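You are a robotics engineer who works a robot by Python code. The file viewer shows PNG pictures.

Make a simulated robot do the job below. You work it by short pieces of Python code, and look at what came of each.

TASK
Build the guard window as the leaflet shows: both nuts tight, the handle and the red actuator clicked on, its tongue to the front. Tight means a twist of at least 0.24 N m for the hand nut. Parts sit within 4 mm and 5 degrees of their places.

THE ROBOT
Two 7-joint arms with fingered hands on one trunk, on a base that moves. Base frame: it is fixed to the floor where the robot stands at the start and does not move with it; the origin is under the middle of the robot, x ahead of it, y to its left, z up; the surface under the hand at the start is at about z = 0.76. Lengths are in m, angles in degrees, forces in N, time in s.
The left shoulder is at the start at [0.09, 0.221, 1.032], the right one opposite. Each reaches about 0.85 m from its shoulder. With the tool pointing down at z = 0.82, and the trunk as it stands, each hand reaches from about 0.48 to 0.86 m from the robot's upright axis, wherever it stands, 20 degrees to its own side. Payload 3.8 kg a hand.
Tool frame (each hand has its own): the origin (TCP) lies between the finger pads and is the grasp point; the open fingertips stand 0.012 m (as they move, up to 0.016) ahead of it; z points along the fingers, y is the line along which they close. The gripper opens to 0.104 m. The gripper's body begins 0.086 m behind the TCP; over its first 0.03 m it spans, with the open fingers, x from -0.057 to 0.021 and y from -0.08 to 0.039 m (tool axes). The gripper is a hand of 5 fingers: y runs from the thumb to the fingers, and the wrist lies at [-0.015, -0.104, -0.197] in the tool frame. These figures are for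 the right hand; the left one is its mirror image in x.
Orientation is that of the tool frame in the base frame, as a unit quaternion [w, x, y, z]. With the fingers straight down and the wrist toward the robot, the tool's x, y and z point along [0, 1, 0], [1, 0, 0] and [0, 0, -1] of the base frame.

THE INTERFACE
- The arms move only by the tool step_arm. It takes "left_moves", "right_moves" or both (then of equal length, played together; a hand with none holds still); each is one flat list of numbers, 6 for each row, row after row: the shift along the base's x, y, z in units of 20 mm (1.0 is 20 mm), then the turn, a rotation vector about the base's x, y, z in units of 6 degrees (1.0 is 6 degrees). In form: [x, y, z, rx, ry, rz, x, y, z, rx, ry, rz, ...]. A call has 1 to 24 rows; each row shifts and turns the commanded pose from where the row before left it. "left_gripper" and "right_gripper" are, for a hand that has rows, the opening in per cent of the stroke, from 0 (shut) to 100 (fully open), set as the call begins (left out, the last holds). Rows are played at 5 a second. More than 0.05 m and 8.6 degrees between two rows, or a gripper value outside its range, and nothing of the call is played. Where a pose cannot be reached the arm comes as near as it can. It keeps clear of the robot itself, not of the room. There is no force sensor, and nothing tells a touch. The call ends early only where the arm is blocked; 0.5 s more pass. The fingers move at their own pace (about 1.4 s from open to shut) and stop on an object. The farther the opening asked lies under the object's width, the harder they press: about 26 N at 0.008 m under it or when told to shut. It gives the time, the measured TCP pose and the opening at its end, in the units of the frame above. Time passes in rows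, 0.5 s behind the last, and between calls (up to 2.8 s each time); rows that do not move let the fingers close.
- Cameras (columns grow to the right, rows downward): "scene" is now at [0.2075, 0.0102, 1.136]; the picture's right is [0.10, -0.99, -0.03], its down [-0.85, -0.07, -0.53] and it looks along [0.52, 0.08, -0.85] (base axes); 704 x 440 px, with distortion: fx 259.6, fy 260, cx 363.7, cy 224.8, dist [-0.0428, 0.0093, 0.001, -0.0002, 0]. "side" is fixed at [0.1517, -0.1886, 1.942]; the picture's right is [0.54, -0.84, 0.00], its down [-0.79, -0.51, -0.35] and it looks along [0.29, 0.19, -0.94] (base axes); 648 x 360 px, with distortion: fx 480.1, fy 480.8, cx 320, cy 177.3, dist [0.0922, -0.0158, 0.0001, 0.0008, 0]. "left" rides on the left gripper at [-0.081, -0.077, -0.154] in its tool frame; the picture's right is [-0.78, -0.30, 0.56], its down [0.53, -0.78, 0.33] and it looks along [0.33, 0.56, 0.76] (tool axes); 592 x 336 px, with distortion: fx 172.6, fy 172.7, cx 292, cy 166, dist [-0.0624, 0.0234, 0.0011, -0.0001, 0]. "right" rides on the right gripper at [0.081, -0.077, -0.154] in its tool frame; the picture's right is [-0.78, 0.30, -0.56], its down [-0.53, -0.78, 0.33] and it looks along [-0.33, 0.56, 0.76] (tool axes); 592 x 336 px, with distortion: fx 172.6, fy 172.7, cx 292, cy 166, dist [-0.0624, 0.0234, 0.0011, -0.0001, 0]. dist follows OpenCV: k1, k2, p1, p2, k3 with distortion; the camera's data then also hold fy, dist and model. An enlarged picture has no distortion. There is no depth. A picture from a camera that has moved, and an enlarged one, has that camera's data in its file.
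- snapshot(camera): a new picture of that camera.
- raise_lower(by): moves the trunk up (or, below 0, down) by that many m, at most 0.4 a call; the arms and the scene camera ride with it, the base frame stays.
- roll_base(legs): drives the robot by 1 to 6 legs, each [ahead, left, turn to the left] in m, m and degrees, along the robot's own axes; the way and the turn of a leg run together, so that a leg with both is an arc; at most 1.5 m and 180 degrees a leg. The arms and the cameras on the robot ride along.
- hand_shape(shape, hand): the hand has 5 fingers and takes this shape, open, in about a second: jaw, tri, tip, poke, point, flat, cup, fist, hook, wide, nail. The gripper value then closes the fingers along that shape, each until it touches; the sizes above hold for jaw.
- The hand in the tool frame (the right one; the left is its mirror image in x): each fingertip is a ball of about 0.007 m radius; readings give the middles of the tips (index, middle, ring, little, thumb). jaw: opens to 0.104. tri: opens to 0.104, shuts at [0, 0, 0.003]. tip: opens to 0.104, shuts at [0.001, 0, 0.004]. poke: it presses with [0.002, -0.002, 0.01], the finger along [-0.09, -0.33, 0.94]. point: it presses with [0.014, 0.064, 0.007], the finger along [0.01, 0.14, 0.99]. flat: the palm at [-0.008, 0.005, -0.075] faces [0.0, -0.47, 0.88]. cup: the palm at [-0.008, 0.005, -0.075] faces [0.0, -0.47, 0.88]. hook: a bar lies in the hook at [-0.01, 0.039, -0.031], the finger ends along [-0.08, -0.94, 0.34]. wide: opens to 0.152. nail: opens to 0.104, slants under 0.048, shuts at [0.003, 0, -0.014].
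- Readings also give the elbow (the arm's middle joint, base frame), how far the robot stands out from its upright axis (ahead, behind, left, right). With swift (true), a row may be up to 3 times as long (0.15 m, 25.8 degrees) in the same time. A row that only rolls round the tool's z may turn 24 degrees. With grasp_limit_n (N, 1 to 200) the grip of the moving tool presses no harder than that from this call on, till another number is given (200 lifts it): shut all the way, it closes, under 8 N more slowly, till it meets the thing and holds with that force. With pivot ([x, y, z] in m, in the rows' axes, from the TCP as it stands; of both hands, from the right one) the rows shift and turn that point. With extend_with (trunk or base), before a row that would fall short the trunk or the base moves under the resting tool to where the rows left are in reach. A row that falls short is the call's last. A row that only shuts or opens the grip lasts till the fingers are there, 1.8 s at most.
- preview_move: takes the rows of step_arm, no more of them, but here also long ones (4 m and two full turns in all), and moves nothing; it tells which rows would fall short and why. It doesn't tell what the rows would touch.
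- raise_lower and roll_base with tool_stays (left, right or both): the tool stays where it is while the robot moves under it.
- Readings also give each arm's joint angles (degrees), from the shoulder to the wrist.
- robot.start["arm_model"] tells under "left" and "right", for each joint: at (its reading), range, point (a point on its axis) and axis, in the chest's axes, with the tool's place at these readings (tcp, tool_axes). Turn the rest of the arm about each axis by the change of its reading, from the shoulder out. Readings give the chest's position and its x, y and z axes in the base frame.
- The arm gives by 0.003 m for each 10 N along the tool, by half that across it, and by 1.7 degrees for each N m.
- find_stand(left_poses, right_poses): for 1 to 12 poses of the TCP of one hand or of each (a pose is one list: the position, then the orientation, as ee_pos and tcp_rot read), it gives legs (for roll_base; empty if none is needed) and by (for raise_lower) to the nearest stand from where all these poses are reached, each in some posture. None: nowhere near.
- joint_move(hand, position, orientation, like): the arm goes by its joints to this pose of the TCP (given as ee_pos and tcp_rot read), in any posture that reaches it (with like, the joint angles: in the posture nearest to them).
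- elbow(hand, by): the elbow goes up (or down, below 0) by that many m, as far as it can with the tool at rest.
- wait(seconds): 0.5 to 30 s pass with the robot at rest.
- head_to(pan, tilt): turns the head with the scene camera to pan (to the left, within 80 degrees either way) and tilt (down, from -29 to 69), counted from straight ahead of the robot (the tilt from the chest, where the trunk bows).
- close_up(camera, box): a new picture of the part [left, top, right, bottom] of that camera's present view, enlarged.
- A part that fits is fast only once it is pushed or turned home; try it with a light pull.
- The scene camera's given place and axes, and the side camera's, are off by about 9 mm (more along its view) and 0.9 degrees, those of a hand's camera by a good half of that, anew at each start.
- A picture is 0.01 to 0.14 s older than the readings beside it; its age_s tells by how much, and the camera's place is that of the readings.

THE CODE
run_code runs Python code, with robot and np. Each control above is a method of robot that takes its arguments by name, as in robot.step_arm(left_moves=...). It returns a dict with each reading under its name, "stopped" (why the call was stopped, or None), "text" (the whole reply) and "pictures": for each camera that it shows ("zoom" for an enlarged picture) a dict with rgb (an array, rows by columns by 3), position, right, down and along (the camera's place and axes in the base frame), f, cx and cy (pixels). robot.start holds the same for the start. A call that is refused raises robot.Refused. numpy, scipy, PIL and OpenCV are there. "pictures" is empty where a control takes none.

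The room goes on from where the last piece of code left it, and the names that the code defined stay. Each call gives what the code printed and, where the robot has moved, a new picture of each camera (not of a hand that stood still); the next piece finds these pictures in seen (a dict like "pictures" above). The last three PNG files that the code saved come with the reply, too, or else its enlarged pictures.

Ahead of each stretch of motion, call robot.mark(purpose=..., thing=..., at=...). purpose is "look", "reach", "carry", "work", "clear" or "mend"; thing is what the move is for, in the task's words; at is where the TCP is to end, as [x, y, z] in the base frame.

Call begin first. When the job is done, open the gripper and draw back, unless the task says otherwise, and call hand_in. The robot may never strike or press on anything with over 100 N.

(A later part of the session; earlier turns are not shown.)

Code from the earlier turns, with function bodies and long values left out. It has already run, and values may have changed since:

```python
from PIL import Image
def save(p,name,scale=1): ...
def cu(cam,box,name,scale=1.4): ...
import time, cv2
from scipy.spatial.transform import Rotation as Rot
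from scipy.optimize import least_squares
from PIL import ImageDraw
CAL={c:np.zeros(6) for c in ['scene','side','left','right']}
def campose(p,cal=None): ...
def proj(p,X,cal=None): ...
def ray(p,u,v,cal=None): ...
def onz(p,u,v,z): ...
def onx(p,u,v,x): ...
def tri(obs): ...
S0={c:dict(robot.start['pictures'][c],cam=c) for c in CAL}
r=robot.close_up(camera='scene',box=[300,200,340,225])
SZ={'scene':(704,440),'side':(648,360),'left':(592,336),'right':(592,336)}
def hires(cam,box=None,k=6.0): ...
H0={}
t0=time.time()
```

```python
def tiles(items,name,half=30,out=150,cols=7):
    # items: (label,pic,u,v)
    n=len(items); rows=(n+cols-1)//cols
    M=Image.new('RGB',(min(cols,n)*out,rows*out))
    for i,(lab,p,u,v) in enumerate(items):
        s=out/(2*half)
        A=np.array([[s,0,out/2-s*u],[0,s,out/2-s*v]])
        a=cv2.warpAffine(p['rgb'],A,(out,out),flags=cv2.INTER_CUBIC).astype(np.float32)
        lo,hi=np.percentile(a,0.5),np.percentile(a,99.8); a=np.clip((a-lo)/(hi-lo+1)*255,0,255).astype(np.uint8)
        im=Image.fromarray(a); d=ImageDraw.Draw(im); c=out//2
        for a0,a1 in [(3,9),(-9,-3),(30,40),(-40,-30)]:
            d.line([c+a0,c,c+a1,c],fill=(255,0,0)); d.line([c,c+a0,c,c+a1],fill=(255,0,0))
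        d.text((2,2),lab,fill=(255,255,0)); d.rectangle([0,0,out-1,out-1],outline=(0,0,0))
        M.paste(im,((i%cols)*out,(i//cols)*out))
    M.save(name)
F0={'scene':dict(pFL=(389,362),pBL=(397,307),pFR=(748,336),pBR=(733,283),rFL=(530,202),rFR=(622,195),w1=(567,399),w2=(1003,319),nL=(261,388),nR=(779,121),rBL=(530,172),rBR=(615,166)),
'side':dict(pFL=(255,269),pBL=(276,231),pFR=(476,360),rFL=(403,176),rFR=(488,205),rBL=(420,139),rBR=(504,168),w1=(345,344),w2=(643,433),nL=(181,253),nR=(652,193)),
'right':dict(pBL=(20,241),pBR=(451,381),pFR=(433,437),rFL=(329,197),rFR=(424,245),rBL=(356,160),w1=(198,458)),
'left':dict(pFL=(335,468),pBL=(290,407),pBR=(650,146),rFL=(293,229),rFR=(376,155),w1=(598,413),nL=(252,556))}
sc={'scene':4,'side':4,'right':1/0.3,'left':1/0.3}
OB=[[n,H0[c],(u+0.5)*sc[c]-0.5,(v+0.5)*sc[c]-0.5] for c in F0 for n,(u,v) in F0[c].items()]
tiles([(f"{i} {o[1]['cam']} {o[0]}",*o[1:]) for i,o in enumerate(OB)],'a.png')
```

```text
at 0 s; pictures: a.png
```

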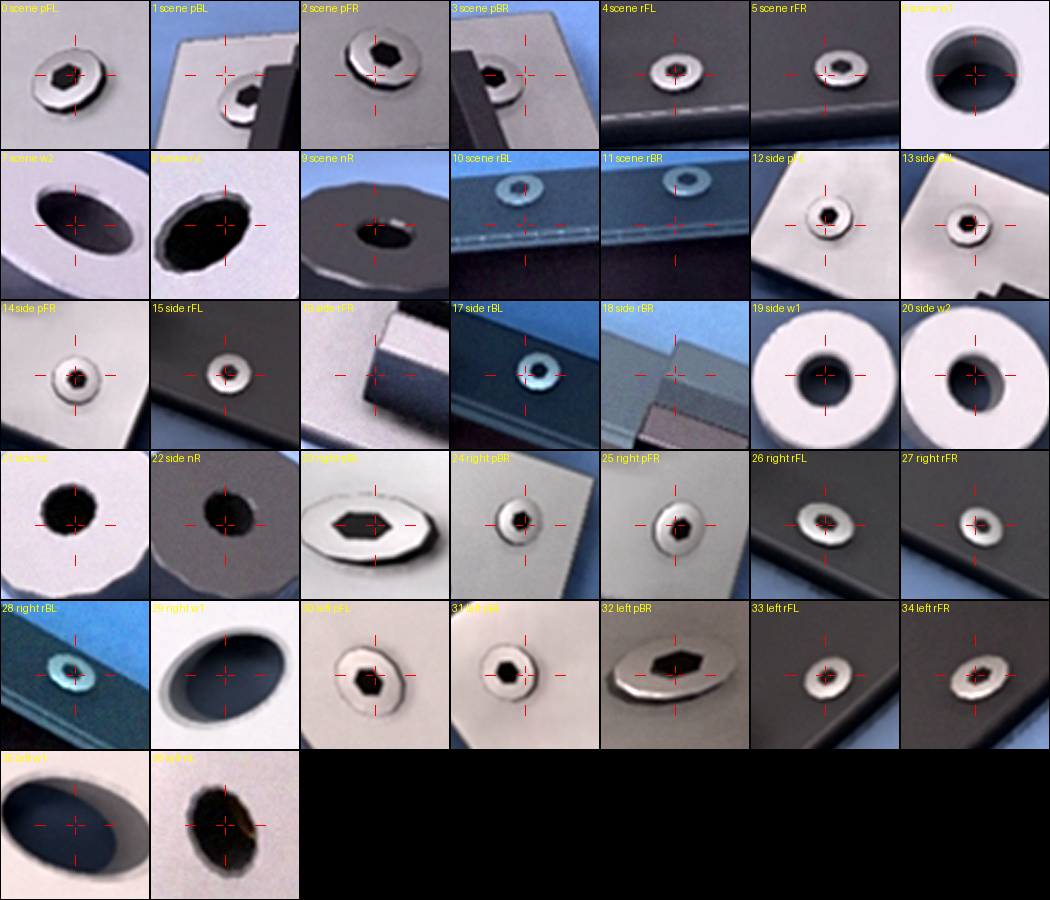

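```python
def fix(items,marks,half=30,out=150,cols=7):
    res=[]
    for i,m in marks.items():
        o=items[i]; s=out/(2*half)
        res.append([o[0],o[1],o[2]+(m[0]-(i%cols)*out-out/2)/s,o[3]+(m[1]-(i//cols)*out-out/2)/s])
    return res
marks={0:(66,76),1:(248,97),2:(385,54),3:(491,77),4:(676,70),5:(841,66),6:(974,71),7:(86,220),8:(202,233),9:(385,232),10:(519,187),11:(687,180),12:(829,216),13:(968,223),14:(77,379),15:(229,372),17:(539,370),19:(824,380),20:(976,382),21:(69,509),22:(230,513),23:(362,525),24:(521,520),25:(681,528),26:(826,522),27:(982,525),28:(72,671),29:(222,678),30:(369,682),31:(508,673),32:(677,663),33:(828,676),34:(980,676),35:(77,829),36:(222,832)}
OBS=fix(OB,marks)
KNOWN=[]  # (X,pic,u,v,sigma_m)
SAMEZ=[['pFL','pBL','pFR','pBR'],['rFL','rFR','rBL','rBR'],['w1','w2'],['nL','nR']]
def bundle(verbose=True):
    global CAL,PT
    names=sorted({o[0] for o in OBS}); cams=list(CAL)
    X0=[]
    for n in names:
        ob=[o[1:4] for o in OBS if o[0]==n]
        X0.append(tri(ob)[0] if len(ob)>1 else onz(*ob[0],0.77))
    x0=np.concatenate([CAL[c] for c in cams]+X0)
    def unpack(x): return {c:x[6*i:6*i+6] for i,c in enumerate(cams)},{n:x[24+3*i:27+3*i] for i,n in enumerate(names)}
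    def f(x):
        cal,P=unpack(x); r=[]
        for o in OBS:
            sg=o[4] if len(o)>4 else 1.0
            r+=list((proj(o[1],P[o[0]],cal)-o[2:4])/sg)
        for X,p,u,v,sg in KNOWN:
            dist=np.linalg.norm(X-p['position'])
            r+=list((proj(p,X,cal)-[u,v])/p['f']*dist/sg)
        for g in SAMEZ:
            g=[n for n in g if n in P]
            zm=np.mean([P[n][2] for n in g]); r+=[(P[n][2]-zm)/0.0002 for n in g]
        for c in cams:
            k=1 if c in('scene','side') else 0.55
            r+=list(cal[c][:3]/(np.array([0.0045,0.0045,0.007])*k))+list(cal[c][3:]/(np.radians(0.55)*k))
        return np.array(r)
    s=least_squares(f,x0,x_scale=1e-3)
    CAL,PT=unpack(s.x)
    if verbose:
        C=np.linalg.inv(s.jac.T@s.jac); sd=np.sqrt(np.diag(C))
        print('cost',2*s.cost,len(s.fun)-len(x0))
        for c in cams: print(c,CAL[c][:3]*1000,np.degrees(CAL[c][3:]))
        for i,n in enumerate(names): print(n,PT[n],(sd[24+3*i:27+3*i]*1000).round(1),[np.round(proj(o[1],PT[n])-o[2:4],1).tolist() for o in OBS if o[0]==n])
        for X,p,u,v,sg in KNOWN: print('known',p['cam'],(proj(p,X)-[u,v])/p['f']*np.linalg.norm(X-p['position'])*1000)
bundle()
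for a,b in [('pFL','pFR'),('pBL','pBR'),('pFL','pBL'),('pFR','pBR'),('rFL','rFR'),('rFL','rBL')]:
    d=PT[b]-PT[a]; print(a,b,np.linalg.norm(d),np.degrees(np.arctan2(d[1],d[0])))
```

```text
cost 26.42847726064234 46
scene [-0.2872  2.077  -5.3034] [ 0.2924 -0.4644  0.507 ]
side [-1.9306 -3.0411 -2.1608] [ 0.4281 -0.038  -0.0793]
left [ -0.9588  -1.0902 -10.843 ] [-0.126   0.1068  0.1377]
right [-2.622  -0.0371 11.6524] [ 0.0537 -0.1954  0.0354]
nL [0.3519 0.37   0.7864] [2.4 3.2 4.4] [[-0.0, -0.2], [0.0, 0.1], [0.0, 0.1]]
nR [ 0.8962 -0.2579  0.7865] [5.4 3.6 4.4] [[-0.0, 0.2], [0.1, -0.1]]
pBL [0.4742 0.2602 0.777 ] [2.6 2.5 4.4] [[0.3, -0.3], [-0.1, 0.2], [-0.3, 0.1], [-0.1, -0.4]]
pBR [ 0.5415 -0.1389  0.7771] [2.9 2.5 4.4] [[0.2, -0.3], [0.0, 0.0], [0.0, 0.3]]
pFL [0.3996 0.2475 0.7771] [2.3 2.4 4.4] [[0.1, 0.5], [0.1, -0.2], [-0.2, -0.1]]
pFR [ 0.4667 -0.1513  0.7771] [2.5 2.5 4.4] [[0.3, 0.1], [0.0, -0.2], [-0.4, -0.2]]
rBL [0.7708 0.1454 0.7751] [4.3 2.4 4.5] [[-0.1, -0.1], [-0.1, 0.1], [0.2, 0.0]]
rBR [0.7936 0.0077 0.7751] [4.5 2.4 4.5] [[0.0, -0.0]]
rFL [0.6881 0.1315 0.7751] [3.7 2.2 4.5] [[-0.3, -0.2], [0.2, 0.2], [0.1, 0.3], [-0.2, 0.1]]
rFR [ 0.7112 -0.0062  0.7751] [3.8 2.2 4.5] [[-0.0, 0.0], [-0.0, 0.3], [-0.2, -0.1]]
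w1 [0.3722 0.0439 0.7752] [2.2 1.8 4.4] [[-0.5, 0.2], [-0.3, -0.2], [0.3, -0.4], [0.4, -0.0]]
w2 [ 0.5091 -0.432   0.7752] [3.1 4.4 4.4] [[-0.1, 0.0], [0.1, 0.1]]
pFL pFR 0.4044043453701345 -80.43641884867755
pBL pBR 0.40466999948029503 -80.42426969342041
pFL pBL 0.07567455335024899 9.635229685346875
pFR pBR 0.0757604705976006 9.43424671033766
rFL rFR 0.13960181028492571 -80.45265886205955
rFL rBL 0.08392471727838988 9.515621237599102
at 0 s; pictures: none, as the robot has not moved
```

```python
def crop(p,box,name=None,width=1000,gain=True,draw=None):
    # returns sub-picture with own intrinsics
    s=width/(box[2]-box[0]); Hh=int(round((box[3]-box[1])*s))
    A=np.array([[s,0,-s*box[0]],[0,s,-s*box[1]]])
    src=p['rgb'] if s>=0.8 else cv2.GaussianBlur(p['rgb'],(0,0),0.4/s)
    a=cv2.warpAffine(src,A,(width,Hh),flags=cv2.INTER_CUBIC)
    if gain:
        f=a.astype(np.float32)/255; hi=np.percentile(f,99.7); a=(np.clip(f/hi,0,1)**0.7*255).astype(np.uint8)
    q={k:v for k,v in p.items() if k!='rgb'}; q.update(rgb=a,f=p['f']*s,cx=(p['cx']-box[0])*s,cy=(p['cy']-box[1])*s)
    if 'fy' in p: q['fy']=p['fy']*s
    if name: show(q,name,draw)
    return q
def show(q,name,draw=None):
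    a=q['rgb'].copy()
    for L in (draw or []):
        col=(255,0,0)
        if isinstance(L,tuple): L,col=L
        uv=proj(q,np.atleast_2d(L))
        if not np.all(np.abs(uv)<2e4): continue
        if len(uv)==1: cv2.circle(a,tuple((uv[0]*16).astype(int).tolist()),40,col,1,cv2.LINE_AA,4)
        else: cv2.polylines(a,[(uv*16).astype(np.int32)],False,col,1,cv2.LINE_AA,4)
    Image.fromarray(a).save(name)
def cropX(p,X,w,h=None,name=None,width=1000,draw=None):
    uv=proj(p,np.array(X,float)); t,R=campose(p); z=(np.array(X)-t)@R[:,2]
    h=h or w*0.7; k=p['f']/z/2
    return crop(p,[uv[0]-w*k,uv[1]-h*k,uv[0]+w*k,uv[1]+h*k],name,width,True,draw)
PC=np.mean([PT[n] for n in ['pFL','pBL','pFR','pBR']],0); yaw=np.radians(9.56)
EB=np.array([np.cos(yaw),np.sin(yaw),0]); EL=np.array([-np.sin(yaw),np.cos(yaw),0]); EZ=np.array([0,0,1.])
def W(b,l,z): return np.array([PC[0],PC[1],0])+b*EB+l*EL+z*EZ
def Wi(X): d=np.array(X)-[PC[0],PC[1],0]; return np.array([d@EB,d@EL,d[2]])
print(PC)
qa=cropX(H0['scene'],W(0,0.165,0.79),0.11,name='a.png',width=800)
qb=cropX(H0['left'],W(0,0.165,0.79),0.13,name='b.png',width=800)
qc=cropX(H0['scene'],W(0,-0.165,0.79),0.13,name='c.png',width=800)
```

```text
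[0.4705 0.0544 0.7771]
at 0 s; pictures: a.png, b.png, c.png
```

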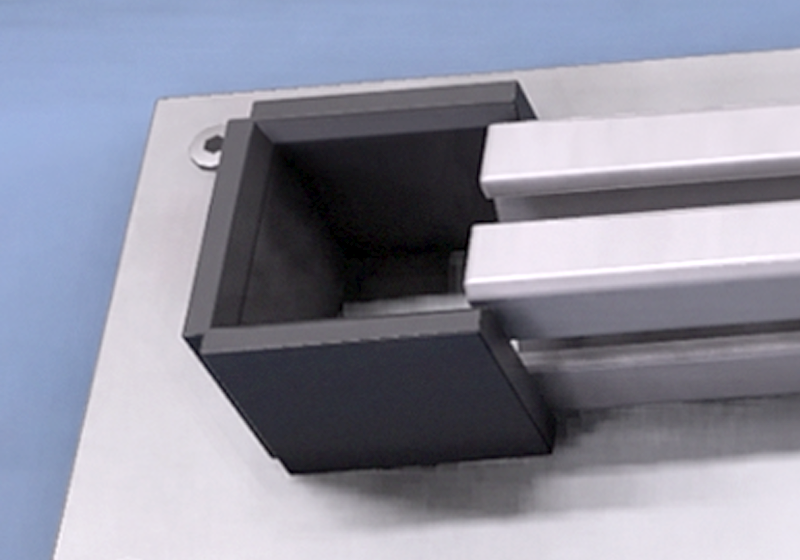

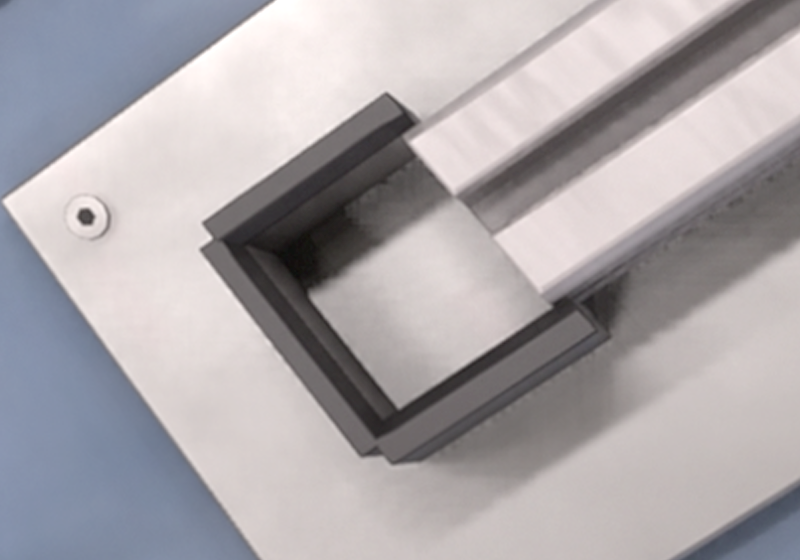

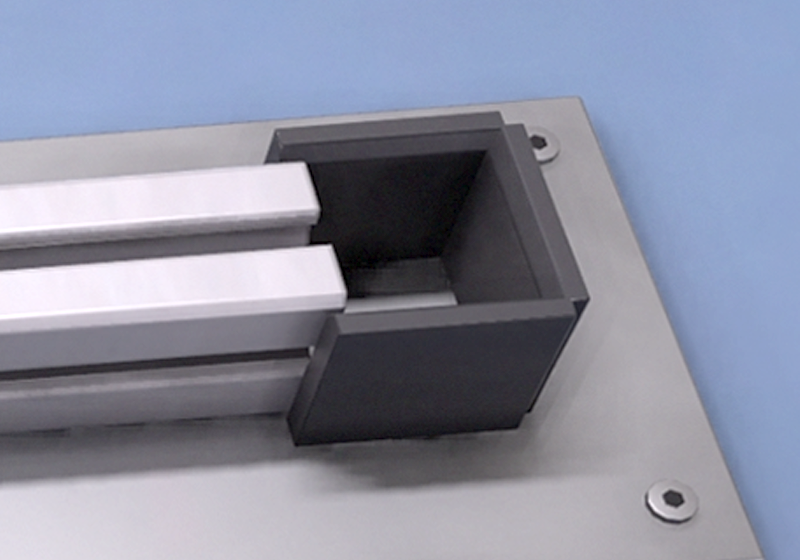

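```python
def T(lab,*obs):
    X,e=tri(obs); print(lab,X,'W',Wi(X)*1000,e); return X
T('back wall top outer right',(qa,517,82),(qb,387,93))
T('back wall top outer left',(qa,254,102),(qb,204,224))
T('left wall top outer back',(qa,229,121),(qb,201,249))
T('left wall top outer front',(qa,184,336),(qb,362,455))
T('front wall top outer left',(qa,202,353),(qb,391,462))
T('front wall top outer right',(qa,478,330),(qb,598,334))
T('inner corner top back',(qa,252,121),(qb,218,240))
T('inner corner top front',(qa,206,335),(qb,376,440))
T('inner chamfer bottom back',(qa,274,144),(qb,245,245))
T('rail end back top',(qa,487,125),(qb,411,142))
T('rail slot back',(qa,481,181),(qb,455,193))
T('rail slot front',(qa,471,225),(qb,496,235))
T('rail front top',(qa,465,286),(qb,541,293))
T('plate BL corner',(qa,158,99),(qb,4,201))
for u,v in [(275,128),(499,112),(523,125),(589,298),(574,315),(341,333),(307,162),(333,244),(346,293)]:
    print(Wi(onz(qc,u,v,0.8065))*1000)
qa=cropX(H0['scene'],[0.74,-0.38,0.78],0.45,0.2,name='a.png',width=1100)
qb=cropX(H0['side'],[0.71,-0.37,0.78],0.45,0.36,name='b.png',width=1000)
```

```text
back wall top outer right [0.4667 0.2021 0.805 ] W [ 20.8436 146.3458 804.976 ] [0.04, 0.04]
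back wall top outer left [0.4606 0.2377 0.8053] W [ 20.6742 182.3987 805.2769] [0.09, 0.09]
left wall top outer back [0.4574 0.2402 0.805 ] W [ 17.9206 185.4221 804.9901] [0.01, 0.01]
left wall top outer front [0.4219 0.234  0.8051] W [-18.1162 185.2536 805.1185] [0.04, 0.04]
front wall top outer left [0.4195 0.2308 0.8049] W [-20.921  182.4686 804.9075] [0.08, 0.08]
front wall top outer right [0.4248 0.1951 0.806 ] W [-21.6487 146.3134 805.9505] [0.25, 0.25]
inner corner top back [0.4576 0.237  0.805 ] W [ 17.5864 182.2686 804.9782] [0.06, 0.06]
inner corner top front [0.4228 0.2314 0.8044] W [-17.5937 182.4701 804.4424] [0.32, 0.32]
inner chamfer bottom back [0.4555 0.234  0.8029] W [ 15.0148 179.6179 802.8982] [0.0, 0.0]
rail end back top [0.4584 0.2032 0.8061] W [ 12.8049 148.8084 806.137 ] [0.27, 0.27]
rail slot back [0.4494 0.2017 0.8055] W [  3.6804 148.8237 805.4605] [0.17, 0.17]
rail slot front [0.4415 0.2001 0.8065] W [ -4.3328 148.5534 806.4759] [0.45, 0.45]
rail front top [0.4324 0.199  0.8052] W [-13.5412 148.961  805.1631] [0.11, 0.11]
plate BL corner [0.483  0.2727 0.7757] W [ 48.5685 213.2122 775.7017] [0.1, 0.1]
[  19.9661 -145.5691  806.5   ]
[  19.6324 -181.7025  806.5   ]
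[  16.507  -184.6859  806.5   ]
[ -19.1385 -184.6267  806.5   ]
[ -22.1542 -181.4213  806.5   ]
[ -22.1014 -145.6875  806.5   ]
[  12.3349 -148.8809  806.5   ]
[  -4.7019 -148.7986  806.5   ]
[ -14.5071 -148.3678  806.5   ]
at 0 s; pictures: a.png, b.png
```

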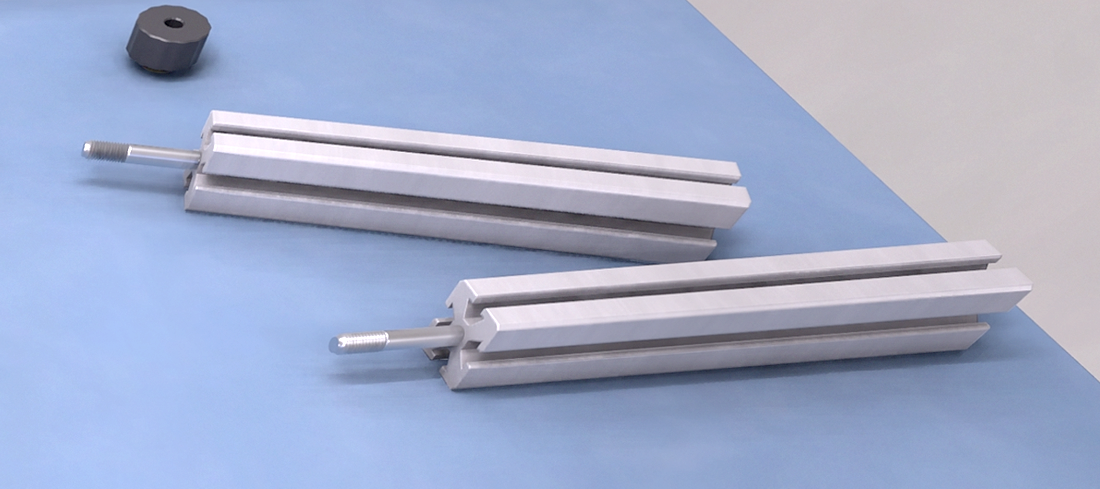

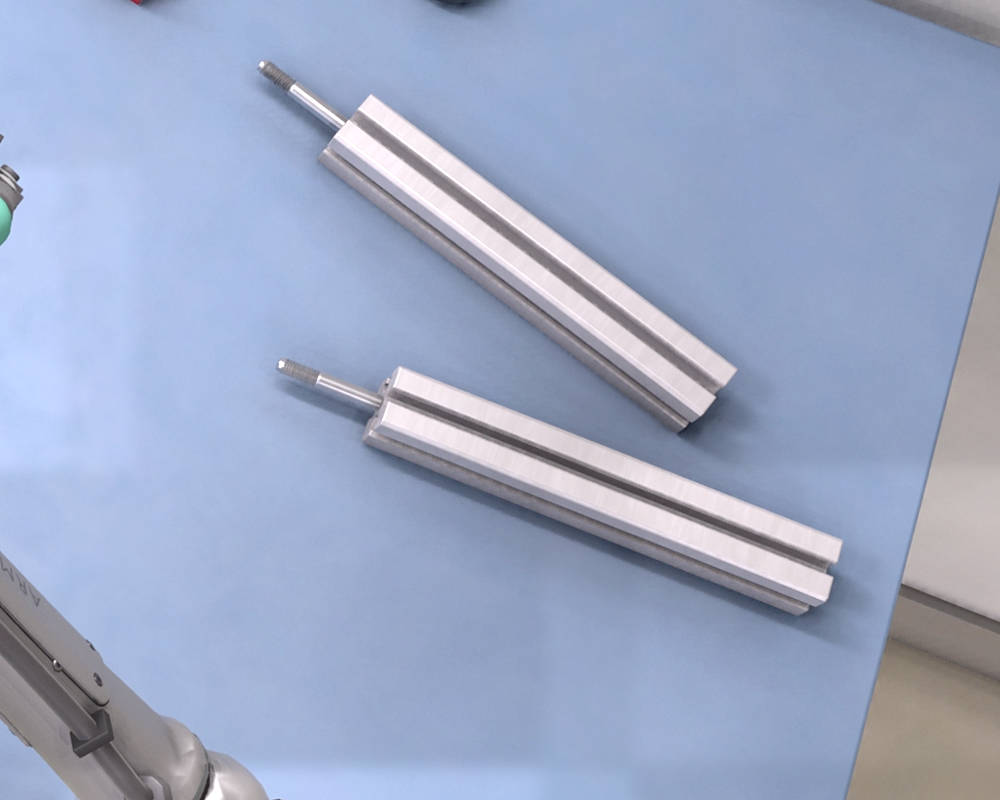

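```python
A1=T('far post tip',(qa,84,149),(qb,259,64))
a=T('far top back L',(qa,212,111),(qb,371,95)); b=T('far top back R',(qa,737,162),(qb,737,370))
c=T('far top front L',(qa,214,146),(qb,332,142)); d=T('far top front R',(qa,750,201),(qb,698,416))
print(np.linalg.norm(a-b),np.linalg.norm(c-d),np.degrees(np.arctan2(*(a-b)[[1,0]])),np.degrees(np.arctan2(*(c-d)[[1,0]])),(a+c)/2,(b+d)/2,np.linalg.norm((a+c)/2-A1))
T('far bottom front L',(qa,187,210),(qb,319,160))
A2=T('near post tip',(qa,331,345),(qb,277,364))
a=T('near top back L',(qa,464,280),(qb,399,367)); b=T('near top back R',(qa,987,240),(qb,843,540))
c=T('near top front L',(qa,497,321),(qb,378,422)); d=T('near top front R',(qa,1031,283),(qb,826,597))
print(np.linalg.norm(a-b),np.linalg.norm(c-d),np.degrees(np.arctan2(*(a-b)[[1,0]])),np.degrees(np.arctan2(*(c-d)[[1,0]])),(a+c)/2,(b+d)/2,np.linalg.norm((a+c)/2-A2))
T('near bottom front L',(qa,454,390),(qb,363,441))
qa=crop(H0['scene'],[0,1100,1500,1750],'a.png',1100)
qb=crop(H0['left'],[100,1400,1100,2065],'b.png',1000)
qc=crop(H0['side'],[250,480,1050,1100],'c.png',1000)
```

```text
far post tip [ 0.7974 -0.2032  0.7828] W [ 279.5598 -308.3036  782.849 ] [0.46, 0.46]
far top back L [ 0.8044 -0.2533  0.7964] W [ 278.1398 -358.8158  796.4325] [0.1, 0.1]
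far top back R [ 0.7715 -0.4498  0.7977] W [ 213.1493 -547.124   797.6822] [0.31, 0.31]
far top front L [ 0.7725 -0.2477  0.7992] W [ 247.6758 -348.0354  799.154 ] [1.25, 1.25]
far top front R [ 0.7423 -0.4432  0.7989] W [ 185.3914 -535.8198  798.9059] [0.47, 0.47]
0.19921170409101635 0.19784428110478766 80.51899126959782 81.21032060208987 [ 0.7884 -0.2505  0.7978] [ 0.7569 -0.4465  0.7983] 0.050364827020195596
far bottom front L [ 0.777  -0.2495  0.7679] W [ 251.7849 -350.574   767.8628] [0.07, 0.07]
near post tip [ 0.6699 -0.2777  0.7818] W [ 141.5333 -360.6107  781.8248] [0.31, 0.31]
near top back L [ 0.6911 -0.3231  0.7971] W [ 154.8791 -408.8722  797.1066] [0.24, 0.24]
near top back R [ 0.7243 -0.5204  0.7973] W [ 154.7903 -608.9174  797.2541] [0.89, 0.89]
near top front L [ 0.6625 -0.3257  0.7999] W [ 126.1884 -406.6463  799.8527] [0.72, 0.72]
near top front R [ 0.6974 -0.5237  0.7973] W [ 127.7589 -607.7141  797.2697] [0.03, 0.03]
0.20004529974356872 0.20109055034591125 99.53458533819811 100.00751568585919 [ 0.6768 -0.3244  0.7985] [ 0.7108 -0.522   0.7973] 0.050013634114356734
near bottom front L [ 0.6643 -0.3286  0.7676] W [ 127.4789 -409.8535  767.564 ] [0.28, 0.28]
at 0 s; pictures: a.png, b.png, c.png
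```

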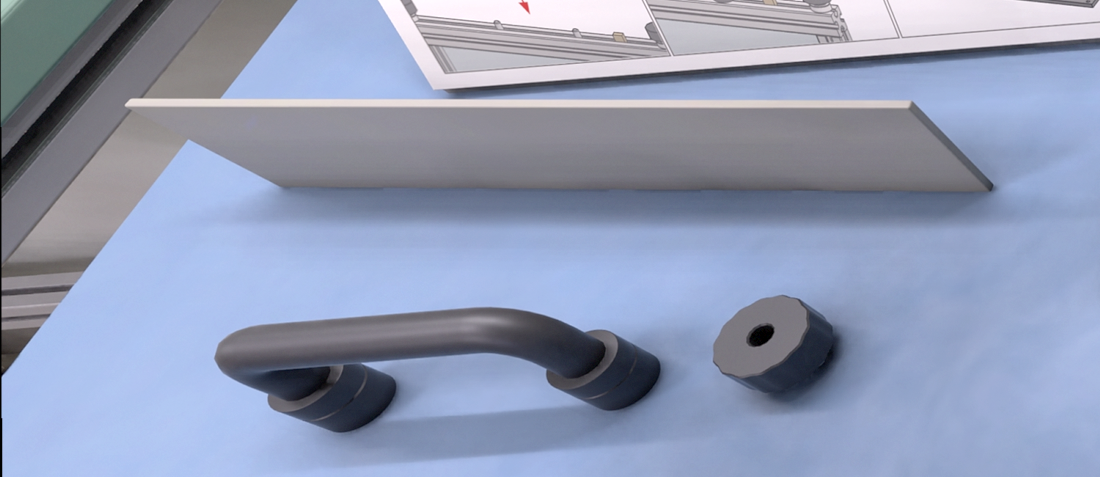

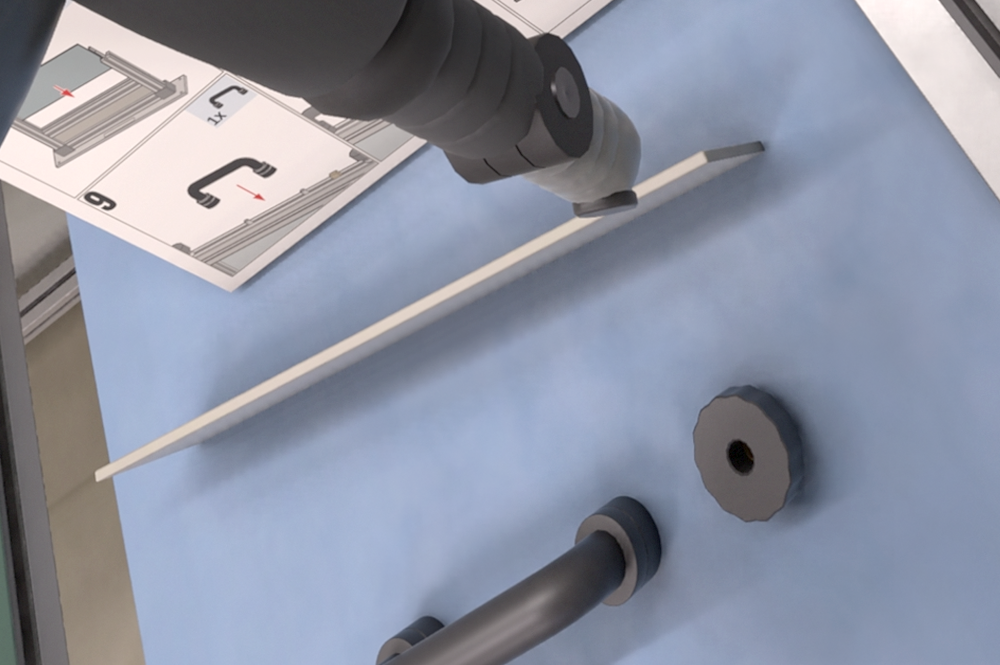

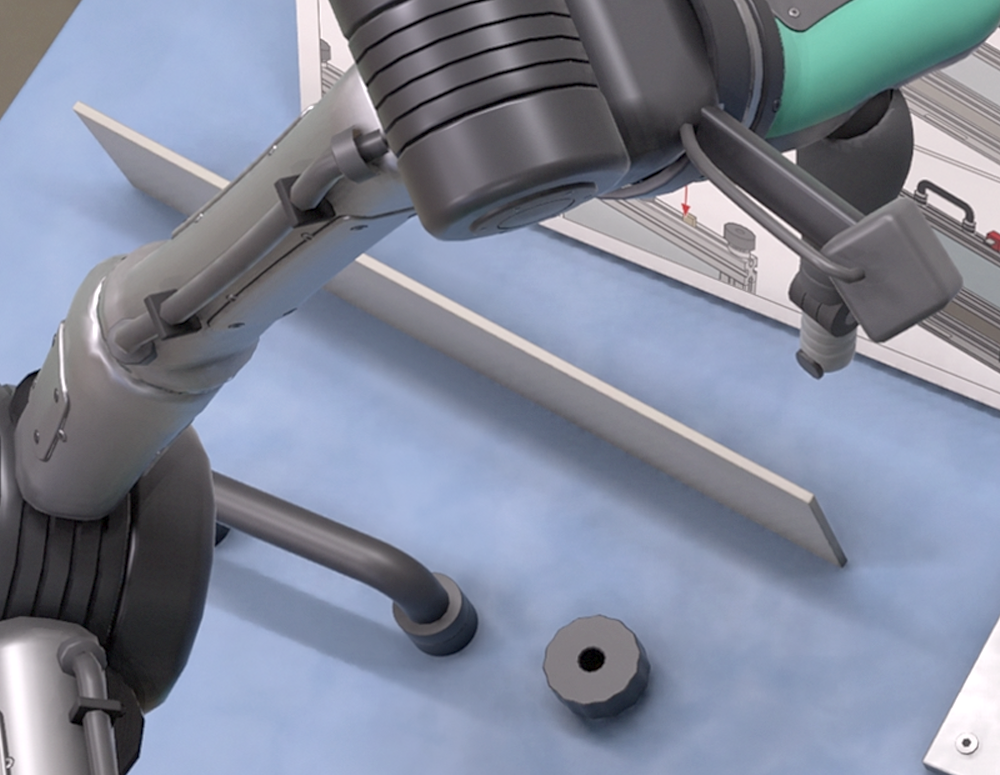

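```python
a=T('dark top L',(qa,127,103),(qb,96,476),(qc,76,106)); b=T('dark top R',(qa,910,104),(qb,705,157),(qc,812,499))
T('dark bot R',(qa,991,188),(qb,762,146),(qc,844,563))
print(np.linalg.norm(a-b),np.degrees(np.arctan2(*(a-b)[[1,0]])),(a+b)/2)
T('thick',(qa,911,100),(qb,702,151),(qc,815,495));T('thick',(qa,909,108),(qb,708,163),(qc,809,503))
T('handle collar R top',(qa,583,360),(qb,606,560),(qc,427,604))
T('leaflet BL',(qa,435,89),(qb,232,292))
qa=crop(H0['scene'],[1700,250,3000,900],'a.png',1100)
qb=crop(H0['right'],[600,0,1900,950],'b.png',1100)
qc=crop(H0['side'],[950,80,2450,900],'c.png',1100)
```

```text
dark top L [0.4114 0.6375 0.8229] W [ 38.5354 584.8524 822.94  ] [0.09, 0.32, 0.28]
dark top R [0.4318 0.3269 0.823 ] W [  7.0814 275.1729 823.0062] [0.11, 0.2, 0.09]
dark bot R [0.432  0.3274 0.7677] W [  7.3668 275.6846 767.6709] [0.05, 0.1, 0.14]
0.3112727399054801 93.76039308769514 [0.4216 0.4822 0.823 ]
thick [0.4335 0.327  0.8232] W [  8.8378 275.0127 823.181 ] [0.06, 0.17, 0.22]
thick [0.43   0.3268 0.8228] W [  5.3308 275.3325 822.8327] [0.27, 0.3, 0.11]
handle collar R top [0.3369 0.4301 0.7868] W [-69.3715 392.6943 786.8402] [0.09, 0.11, 0.12]
leaflet BL [0.4604 0.5957 0.7743] W [ 79.9738 535.4552 774.3416] [0.26, 0.26]
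at 0 s; pictures: a.png, b.png, c.png
```

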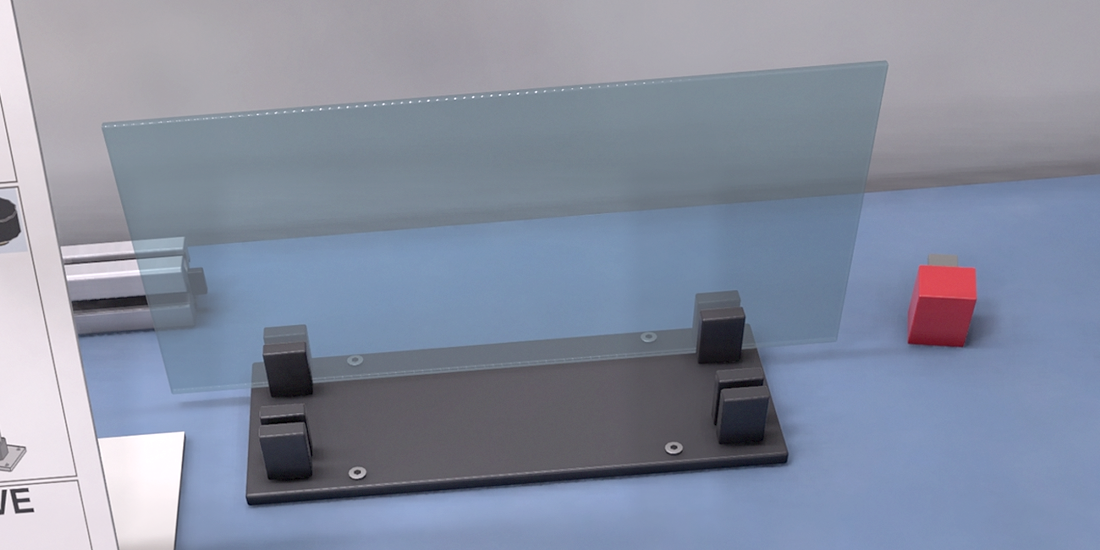

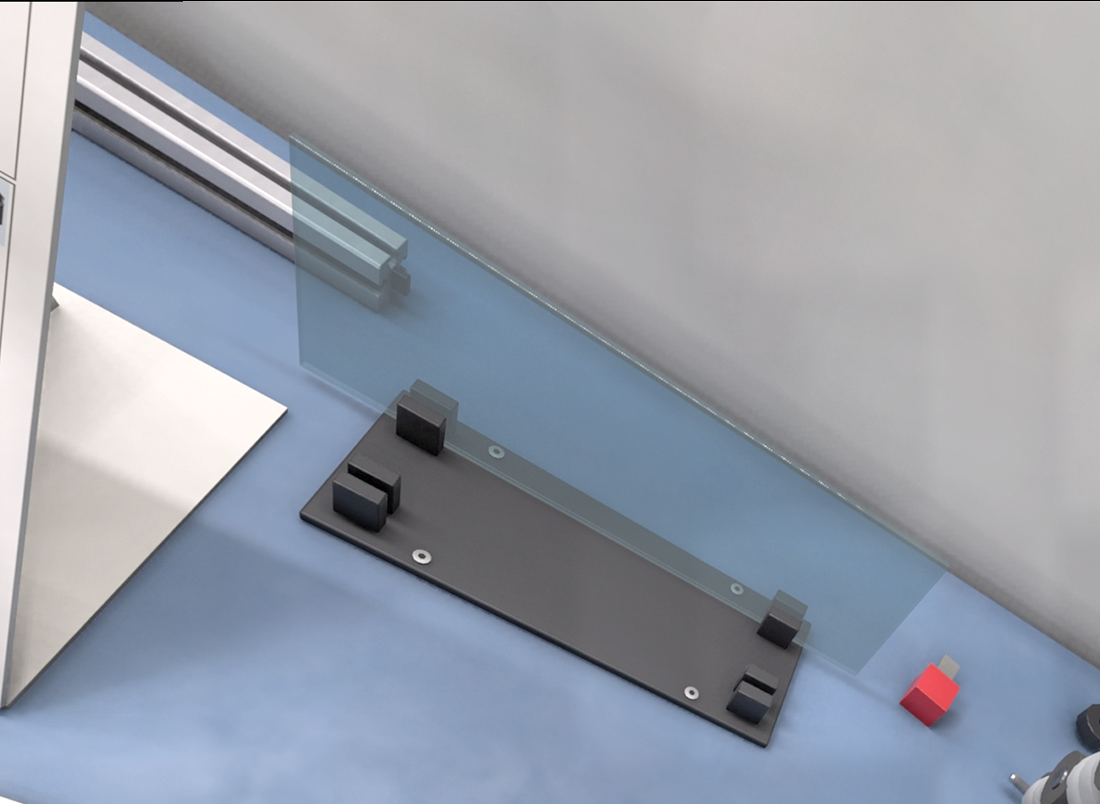

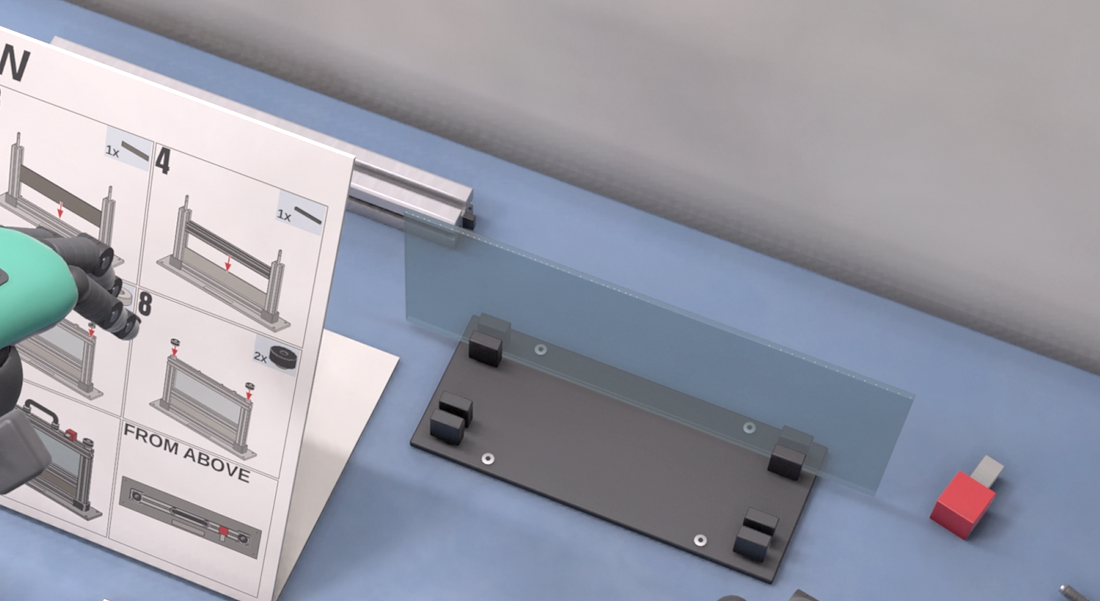

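```python
a=T('pane top L',(qa,103,125),(qb,290,135),(qc,404,211)); b=T('pane top R',(qa,887,63),(qb,948,571),(qc,914,396))
T('pane bot L',(qa,172,392),(qb,300,364),(qc,406,321));T('pane bot R',(qa,836,341),(qb,857,673),(qc,876,495))
print(np.linalg.norm(a-b),np.degrees(np.arctan2(*(a-b)[[1,0]])),(a+b)/2)
a=T('mid top back R',(qa,185,237),(qb,408,240),(qc,473,188)); T('mid top front R',(qa,182,268),(qb,381,269),(qc,458,217)); T('mid bot front R',(qa,192,326),(qb,380,311),(qc,456,248))
T('tongue top',(qa,203,268),(qb,409,275),(qc,476,213));T('tongue bot',(qa,207,292),(qb,410,296),(qc,473,229))
b=onz(qc,55,37,a[2]); print('mid top back L',b,Wi(b)*1000,np.linalg.norm(a-b),np.degrees(np.arctan2(*(b-a)[[1,0]])))
T('leaflet foot back R',(qa,184,433),(qb,287,410),(qc,399,358))
T('act top FL',(qa,917,293),(qb,916,685),(qc,937,499));T('act top FR',(qa,976,297),(qb,938,706),(qc,975,521));T('act top BR',(qa,975,268),(qb,959,684),(qc,996,492));T('act top BL',(qa,919,266),(qb,932,664),(qc,960,472))
T('tongue end L',(qa,929,254),(qb,945,654),(qc,986,455));T('tongue end R',(qa,957,255),(qb,960,665),(qc,1004,466))
s=H0['side']; l=H0['left']; r_=H0['right']; c=H0['scene']
T('leaflet top R',(qc,354,158),(l,145/.3,142/.3))
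T('leaflet bot R',(c,471*4,280*4),(s,330*4,227*4),(l,319/.3,339/.3),(r_,181/.3,249/.3))
print('leaflet left edge',[Wi(onz(s,117*4,3*4,z))*1000 for z in (1.0,1.05)])
for uv in [(805,218),(400,83),(0,260),(722,490)]:
    print('table edge',Wi(onz(s,uv[0]*4,uv[1]*4,0.7675))*1000)
for uv in [(800,485),(1090,463),(0,405),(70,310)]:
    print('table edge',Wi(onz(c,uv[0]*4,uv[1]*4,0.7675))*1000)
qa=crop(H0['scene'],[2700,1200,4400,1850],'a.png',1200)
qb=crop(H0['right'],[1000,1550,2100,1900],'b.png',1200)
qc=crop(H0['side'],[1550,1500,2700,1950],'c.png',1200)
```

```text
pane top L [0.7454 0.2283 0.8886] W [300.0118 125.8603 888.5562] [0.48, 0.16, 0.32]
pane top R [ 0.799  -0.0794  0.8869] W [ 301.6933 -186.4391  886.9142] [0.78, 2.19, 1.52]
pane bot L [0.7416 0.2272 0.7756] W [296.011  125.4419 775.5911] [0.22, 0.42, 0.34]
pane bot R [ 0.7979 -0.0803  0.7724] W [ 300.4555 -187.1599  772.3931] [0.41, 0.92, 0.53]
0.3123082610964298 99.8684968003644 [0.7722 0.0745 0.8877]
mid top back R [0.8355 0.2376 0.7961] W [390.3955 120.0576 796.0998] [0.11, 0.09, 0.08]
mid top front R [0.8128 0.235  0.7926] W [367.5592 121.2283 792.5966] [0.92, 2.04, 1.2]
mid bot front R [0.8089 0.234  0.7668] W [363.5041 120.8951 766.7632] [0.99, 0.54, 1.0]
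tongue top [0.8262 0.2294 0.786 ] W [379.8719 113.5403 785.9872] [0.72, 0.91, 0.47]
tongue bot [0.8214 0.2275 0.7769] W [374.8269 112.3933 776.8808] [0.26, 0.98, 0.73]
mid top back L [0.7847 0.5304 0.7961] [388.9395 417.2526 796.0998] 0.29719864311086164 99.84068723765385
leaflet foot back R [0.7195 0.2179 0.7694] W [272.6964 119.9546 769.4146] [0.16, 0.31, 0.18]
act top FL [ 0.8042 -0.1139  0.7917] W [ 301.117  -221.373   791.7025] [0.5, 0.4, 0.17]
act top FR [ 0.8055 -0.1384  0.7883] W [ 298.3535 -245.7577  788.2654] [2.5, 3.92, 1.57]
act top BR [ 0.8291 -0.1413  0.7901] W [ 321.164  -252.5431  790.1188] [0.86, 1.2, 0.43]
act top BL [ 0.8285 -0.1169  0.7908] W [ 324.6164 -228.3973  790.8321] [0.6, 0.56, 0.13]
tongue end L [ 0.8514 -0.1243  0.7837] W [ 345.985  -239.4208  783.7332] [0.13, 0.21, 0.1]
tongue end R [ 0.8507 -0.1371  0.7842] W [ 343.1505 -251.9623  784.1892] [0.32, 0.46, 0.19]
leaflet top R [0.6779 0.2112 1.0312] W [ 230.5337  120.208  1031.2497] [0.24, 0.24]
leaflet bot R [0.5329 0.1871 0.7708] W [ 83.59   120.5535 770.835 ] [0.78, 1.58, 1.87, 0.68]
leaflet left edge [array([ 219.712 ,  542.5519, 1000.    ]), array([ 189.3832,  504.111 , 1050.    ])]
table edge [ 437.7467 -643.2427  767.5   ]
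table edge [412.2004 126.4764 767.5   ]
table edge [-198.0908  619.1232  767.5   ]
table edge [ -74.5034 -623.5413  767.5   ]
table edge [-199.4297 -200.8088  767.5   ]
table edge [-200.0078 -466.2028  767.5   ]
table edge [-47.6287 643.3579 767.5   ]
table edge [ 89.1974 649.7467 767.5   ]
at 0 s; pictures: a.png, b.png, c.png
```

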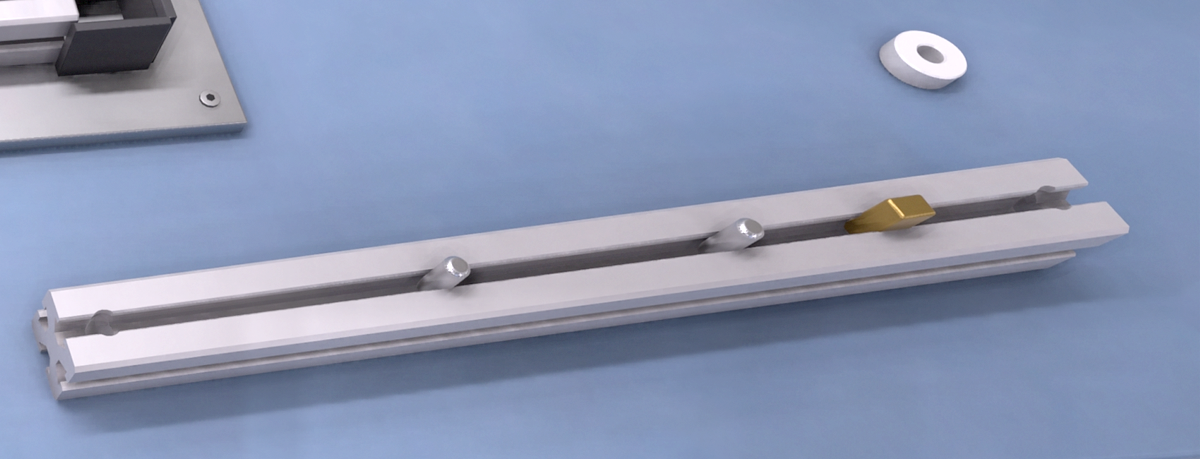

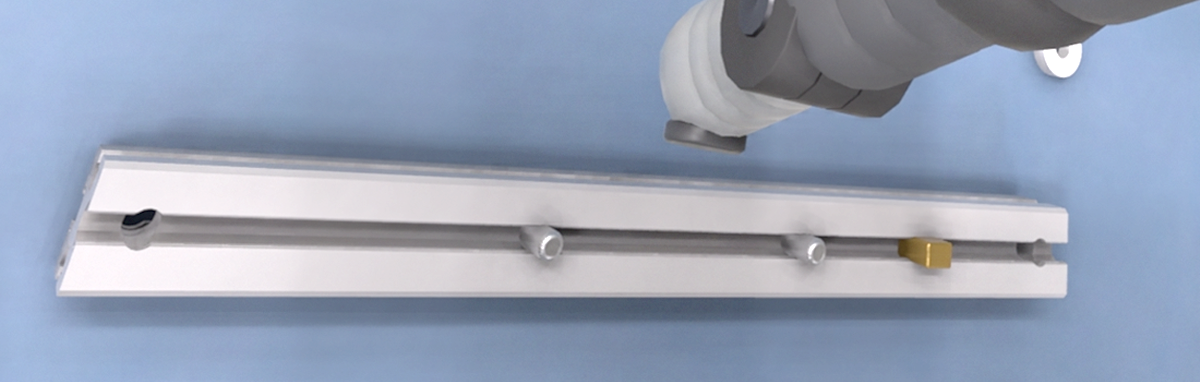

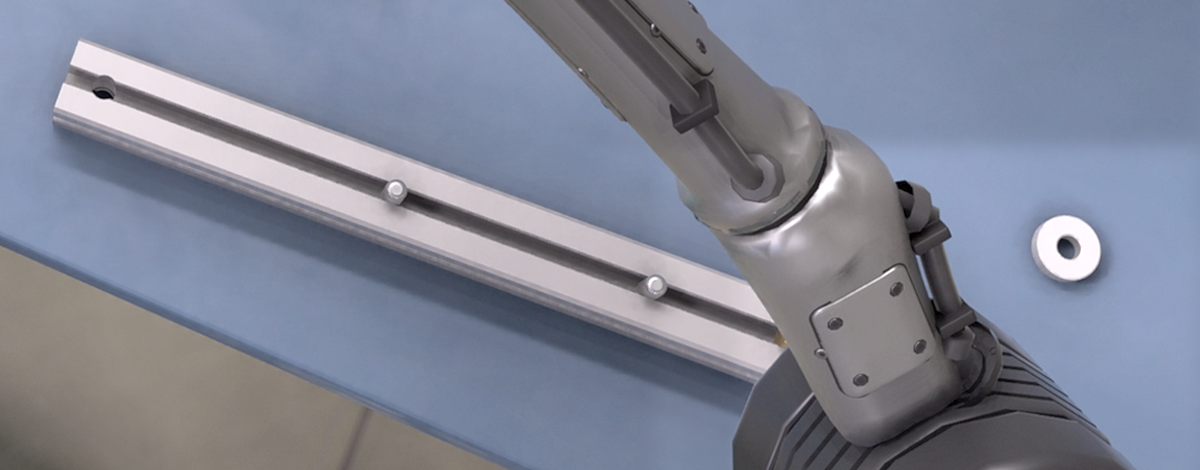

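```python
a=T('pin L',(qa,457,265),(qb,548,246),(qc,395,188)); b=T('pin R',(qa,749,229),(qb,814,252),(qc,656,285))
c_=T('tab',(qa,912,206),(qb,938,254))
print(np.linalg.norm(a-b),np.linalg.norm(c_-b),np.degrees(np.arctan2(*(a-b)[[1,0]])),(a+b)/2)
e1=T('end L back',(qa,51,291),(qb,103,165),(qc,80,40));e2=T('end L front',(qa,76,372),(qb,58,290),(qc,55,109))
e3=T('end R back',(qa,1064,158),(qb,1067,211));e4=T('end R front',(qa,1128,227),(qb,1067,294))
print((e1+e2)/2,(e3+e4)/2,np.linalg.norm((e1+e2-e3-e4)/2))
h1=T('hole L',(qa,105,323),(qb,141,229),(qc,104,87));h2=T('hole R',(qa,1052,198),(qb,1041,252));print(np.linalg.norm(h1-h2))
def tcp(st,h):
    q=st[h+'_tcp_rot']; return np.array(st[h+'_ee_pos'],float),Rot.from_quat([q[1],q[2],q[3],q[0]]).as_matrix()
def tips(st,h):
    p,R=tcp(st,h); return p+np.array(st[h+'_fingertips'])@R.T
def sph(p,X,r):
    t,_=campose(p); d=X-t; d/=np.linalg.norm(d); a=np.cross(d,[0,0,1.]); a/=np.linalg.norm(a); b=np.cross(d,a)
    th=np.linspace(0,2*np.pi,30); return X+r*(np.outer(np.cos(th),a)+np.outer(np.sin(th),b))
tl=tips(robot.start,'left'); tr=tips(robot.start,'right')
qa=crop(H0['scene'],[450,0,1350,650],'a.png',900,draw=[sph(H0['scene'],X,0.007) for X in tl])
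qb=crop(H0['left'],[0,780,1000,1680],'b.png',800,draw=[sph(H0['left'],X,0.007) for X in tl])
qc=crop(H0['right'],[1400,700,2312,1750],'c.png',700,draw=[sph(H0['right'],X,0.007) for X in tr])
print(robot.start['left_tcp_rot'],robot.start['right_tcp_rot'],robot.start['right_ee_pos'])
```

```text
pin L [ 0.3826 -0.2068  0.8073] W [-130.0502 -242.989   807.3461] [0.11, 0.31, 0.22]
pin R [ 0.4046 -0.3049  0.8056] W [-124.6445 -343.3746  805.5915] [0.05, 0.29, 0.3]
tab [ 0.4168 -0.3585  0.8067] W [-121.4677 -398.2447  806.7324] [0.12, 0.12]
0.1005462956635709 0.05497383341355629 102.64236926985626 [ 0.3936 -0.2559  0.8065]
end L back [ 0.3676 -0.0784  0.7969] W [-123.4888 -113.8928  796.8871] [0.12, 0.29, 0.18]
end L front [ 0.3405 -0.0847  0.7949] W [-151.3037 -115.5849  794.9266] [0.49, 0.33, 0.31]
end R back [ 0.447  -0.429   0.7967] W [-103.3859 -472.7293  796.7096] [0.18, 0.18]
end R front [ 0.4202 -0.435   0.797 ] W [-130.895  -474.2462  796.989 ] [0.52, 0.52]
[ 0.3541 -0.0816  0.7959] [ 0.4336 -0.432   0.7968] 0.35932149079212305
hole L [ 0.3574 -0.0956  0.7969] W [-136.4462 -129.0809  796.8539] [0.17, 0.26, 0.33]
hole R [ 0.4303 -0.4178  0.7965] W [-118.0541 -458.9397  796.4984] [0.73, 0.73]
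0.33037127177121584
[0.0, 0.707, 0.707, 0.0] [0.0, 0.707, 0.707, -0.001] [0.4862, -0.1012, 1.0578]
at 0 s; pictures: a.png, b.png, c.png
```

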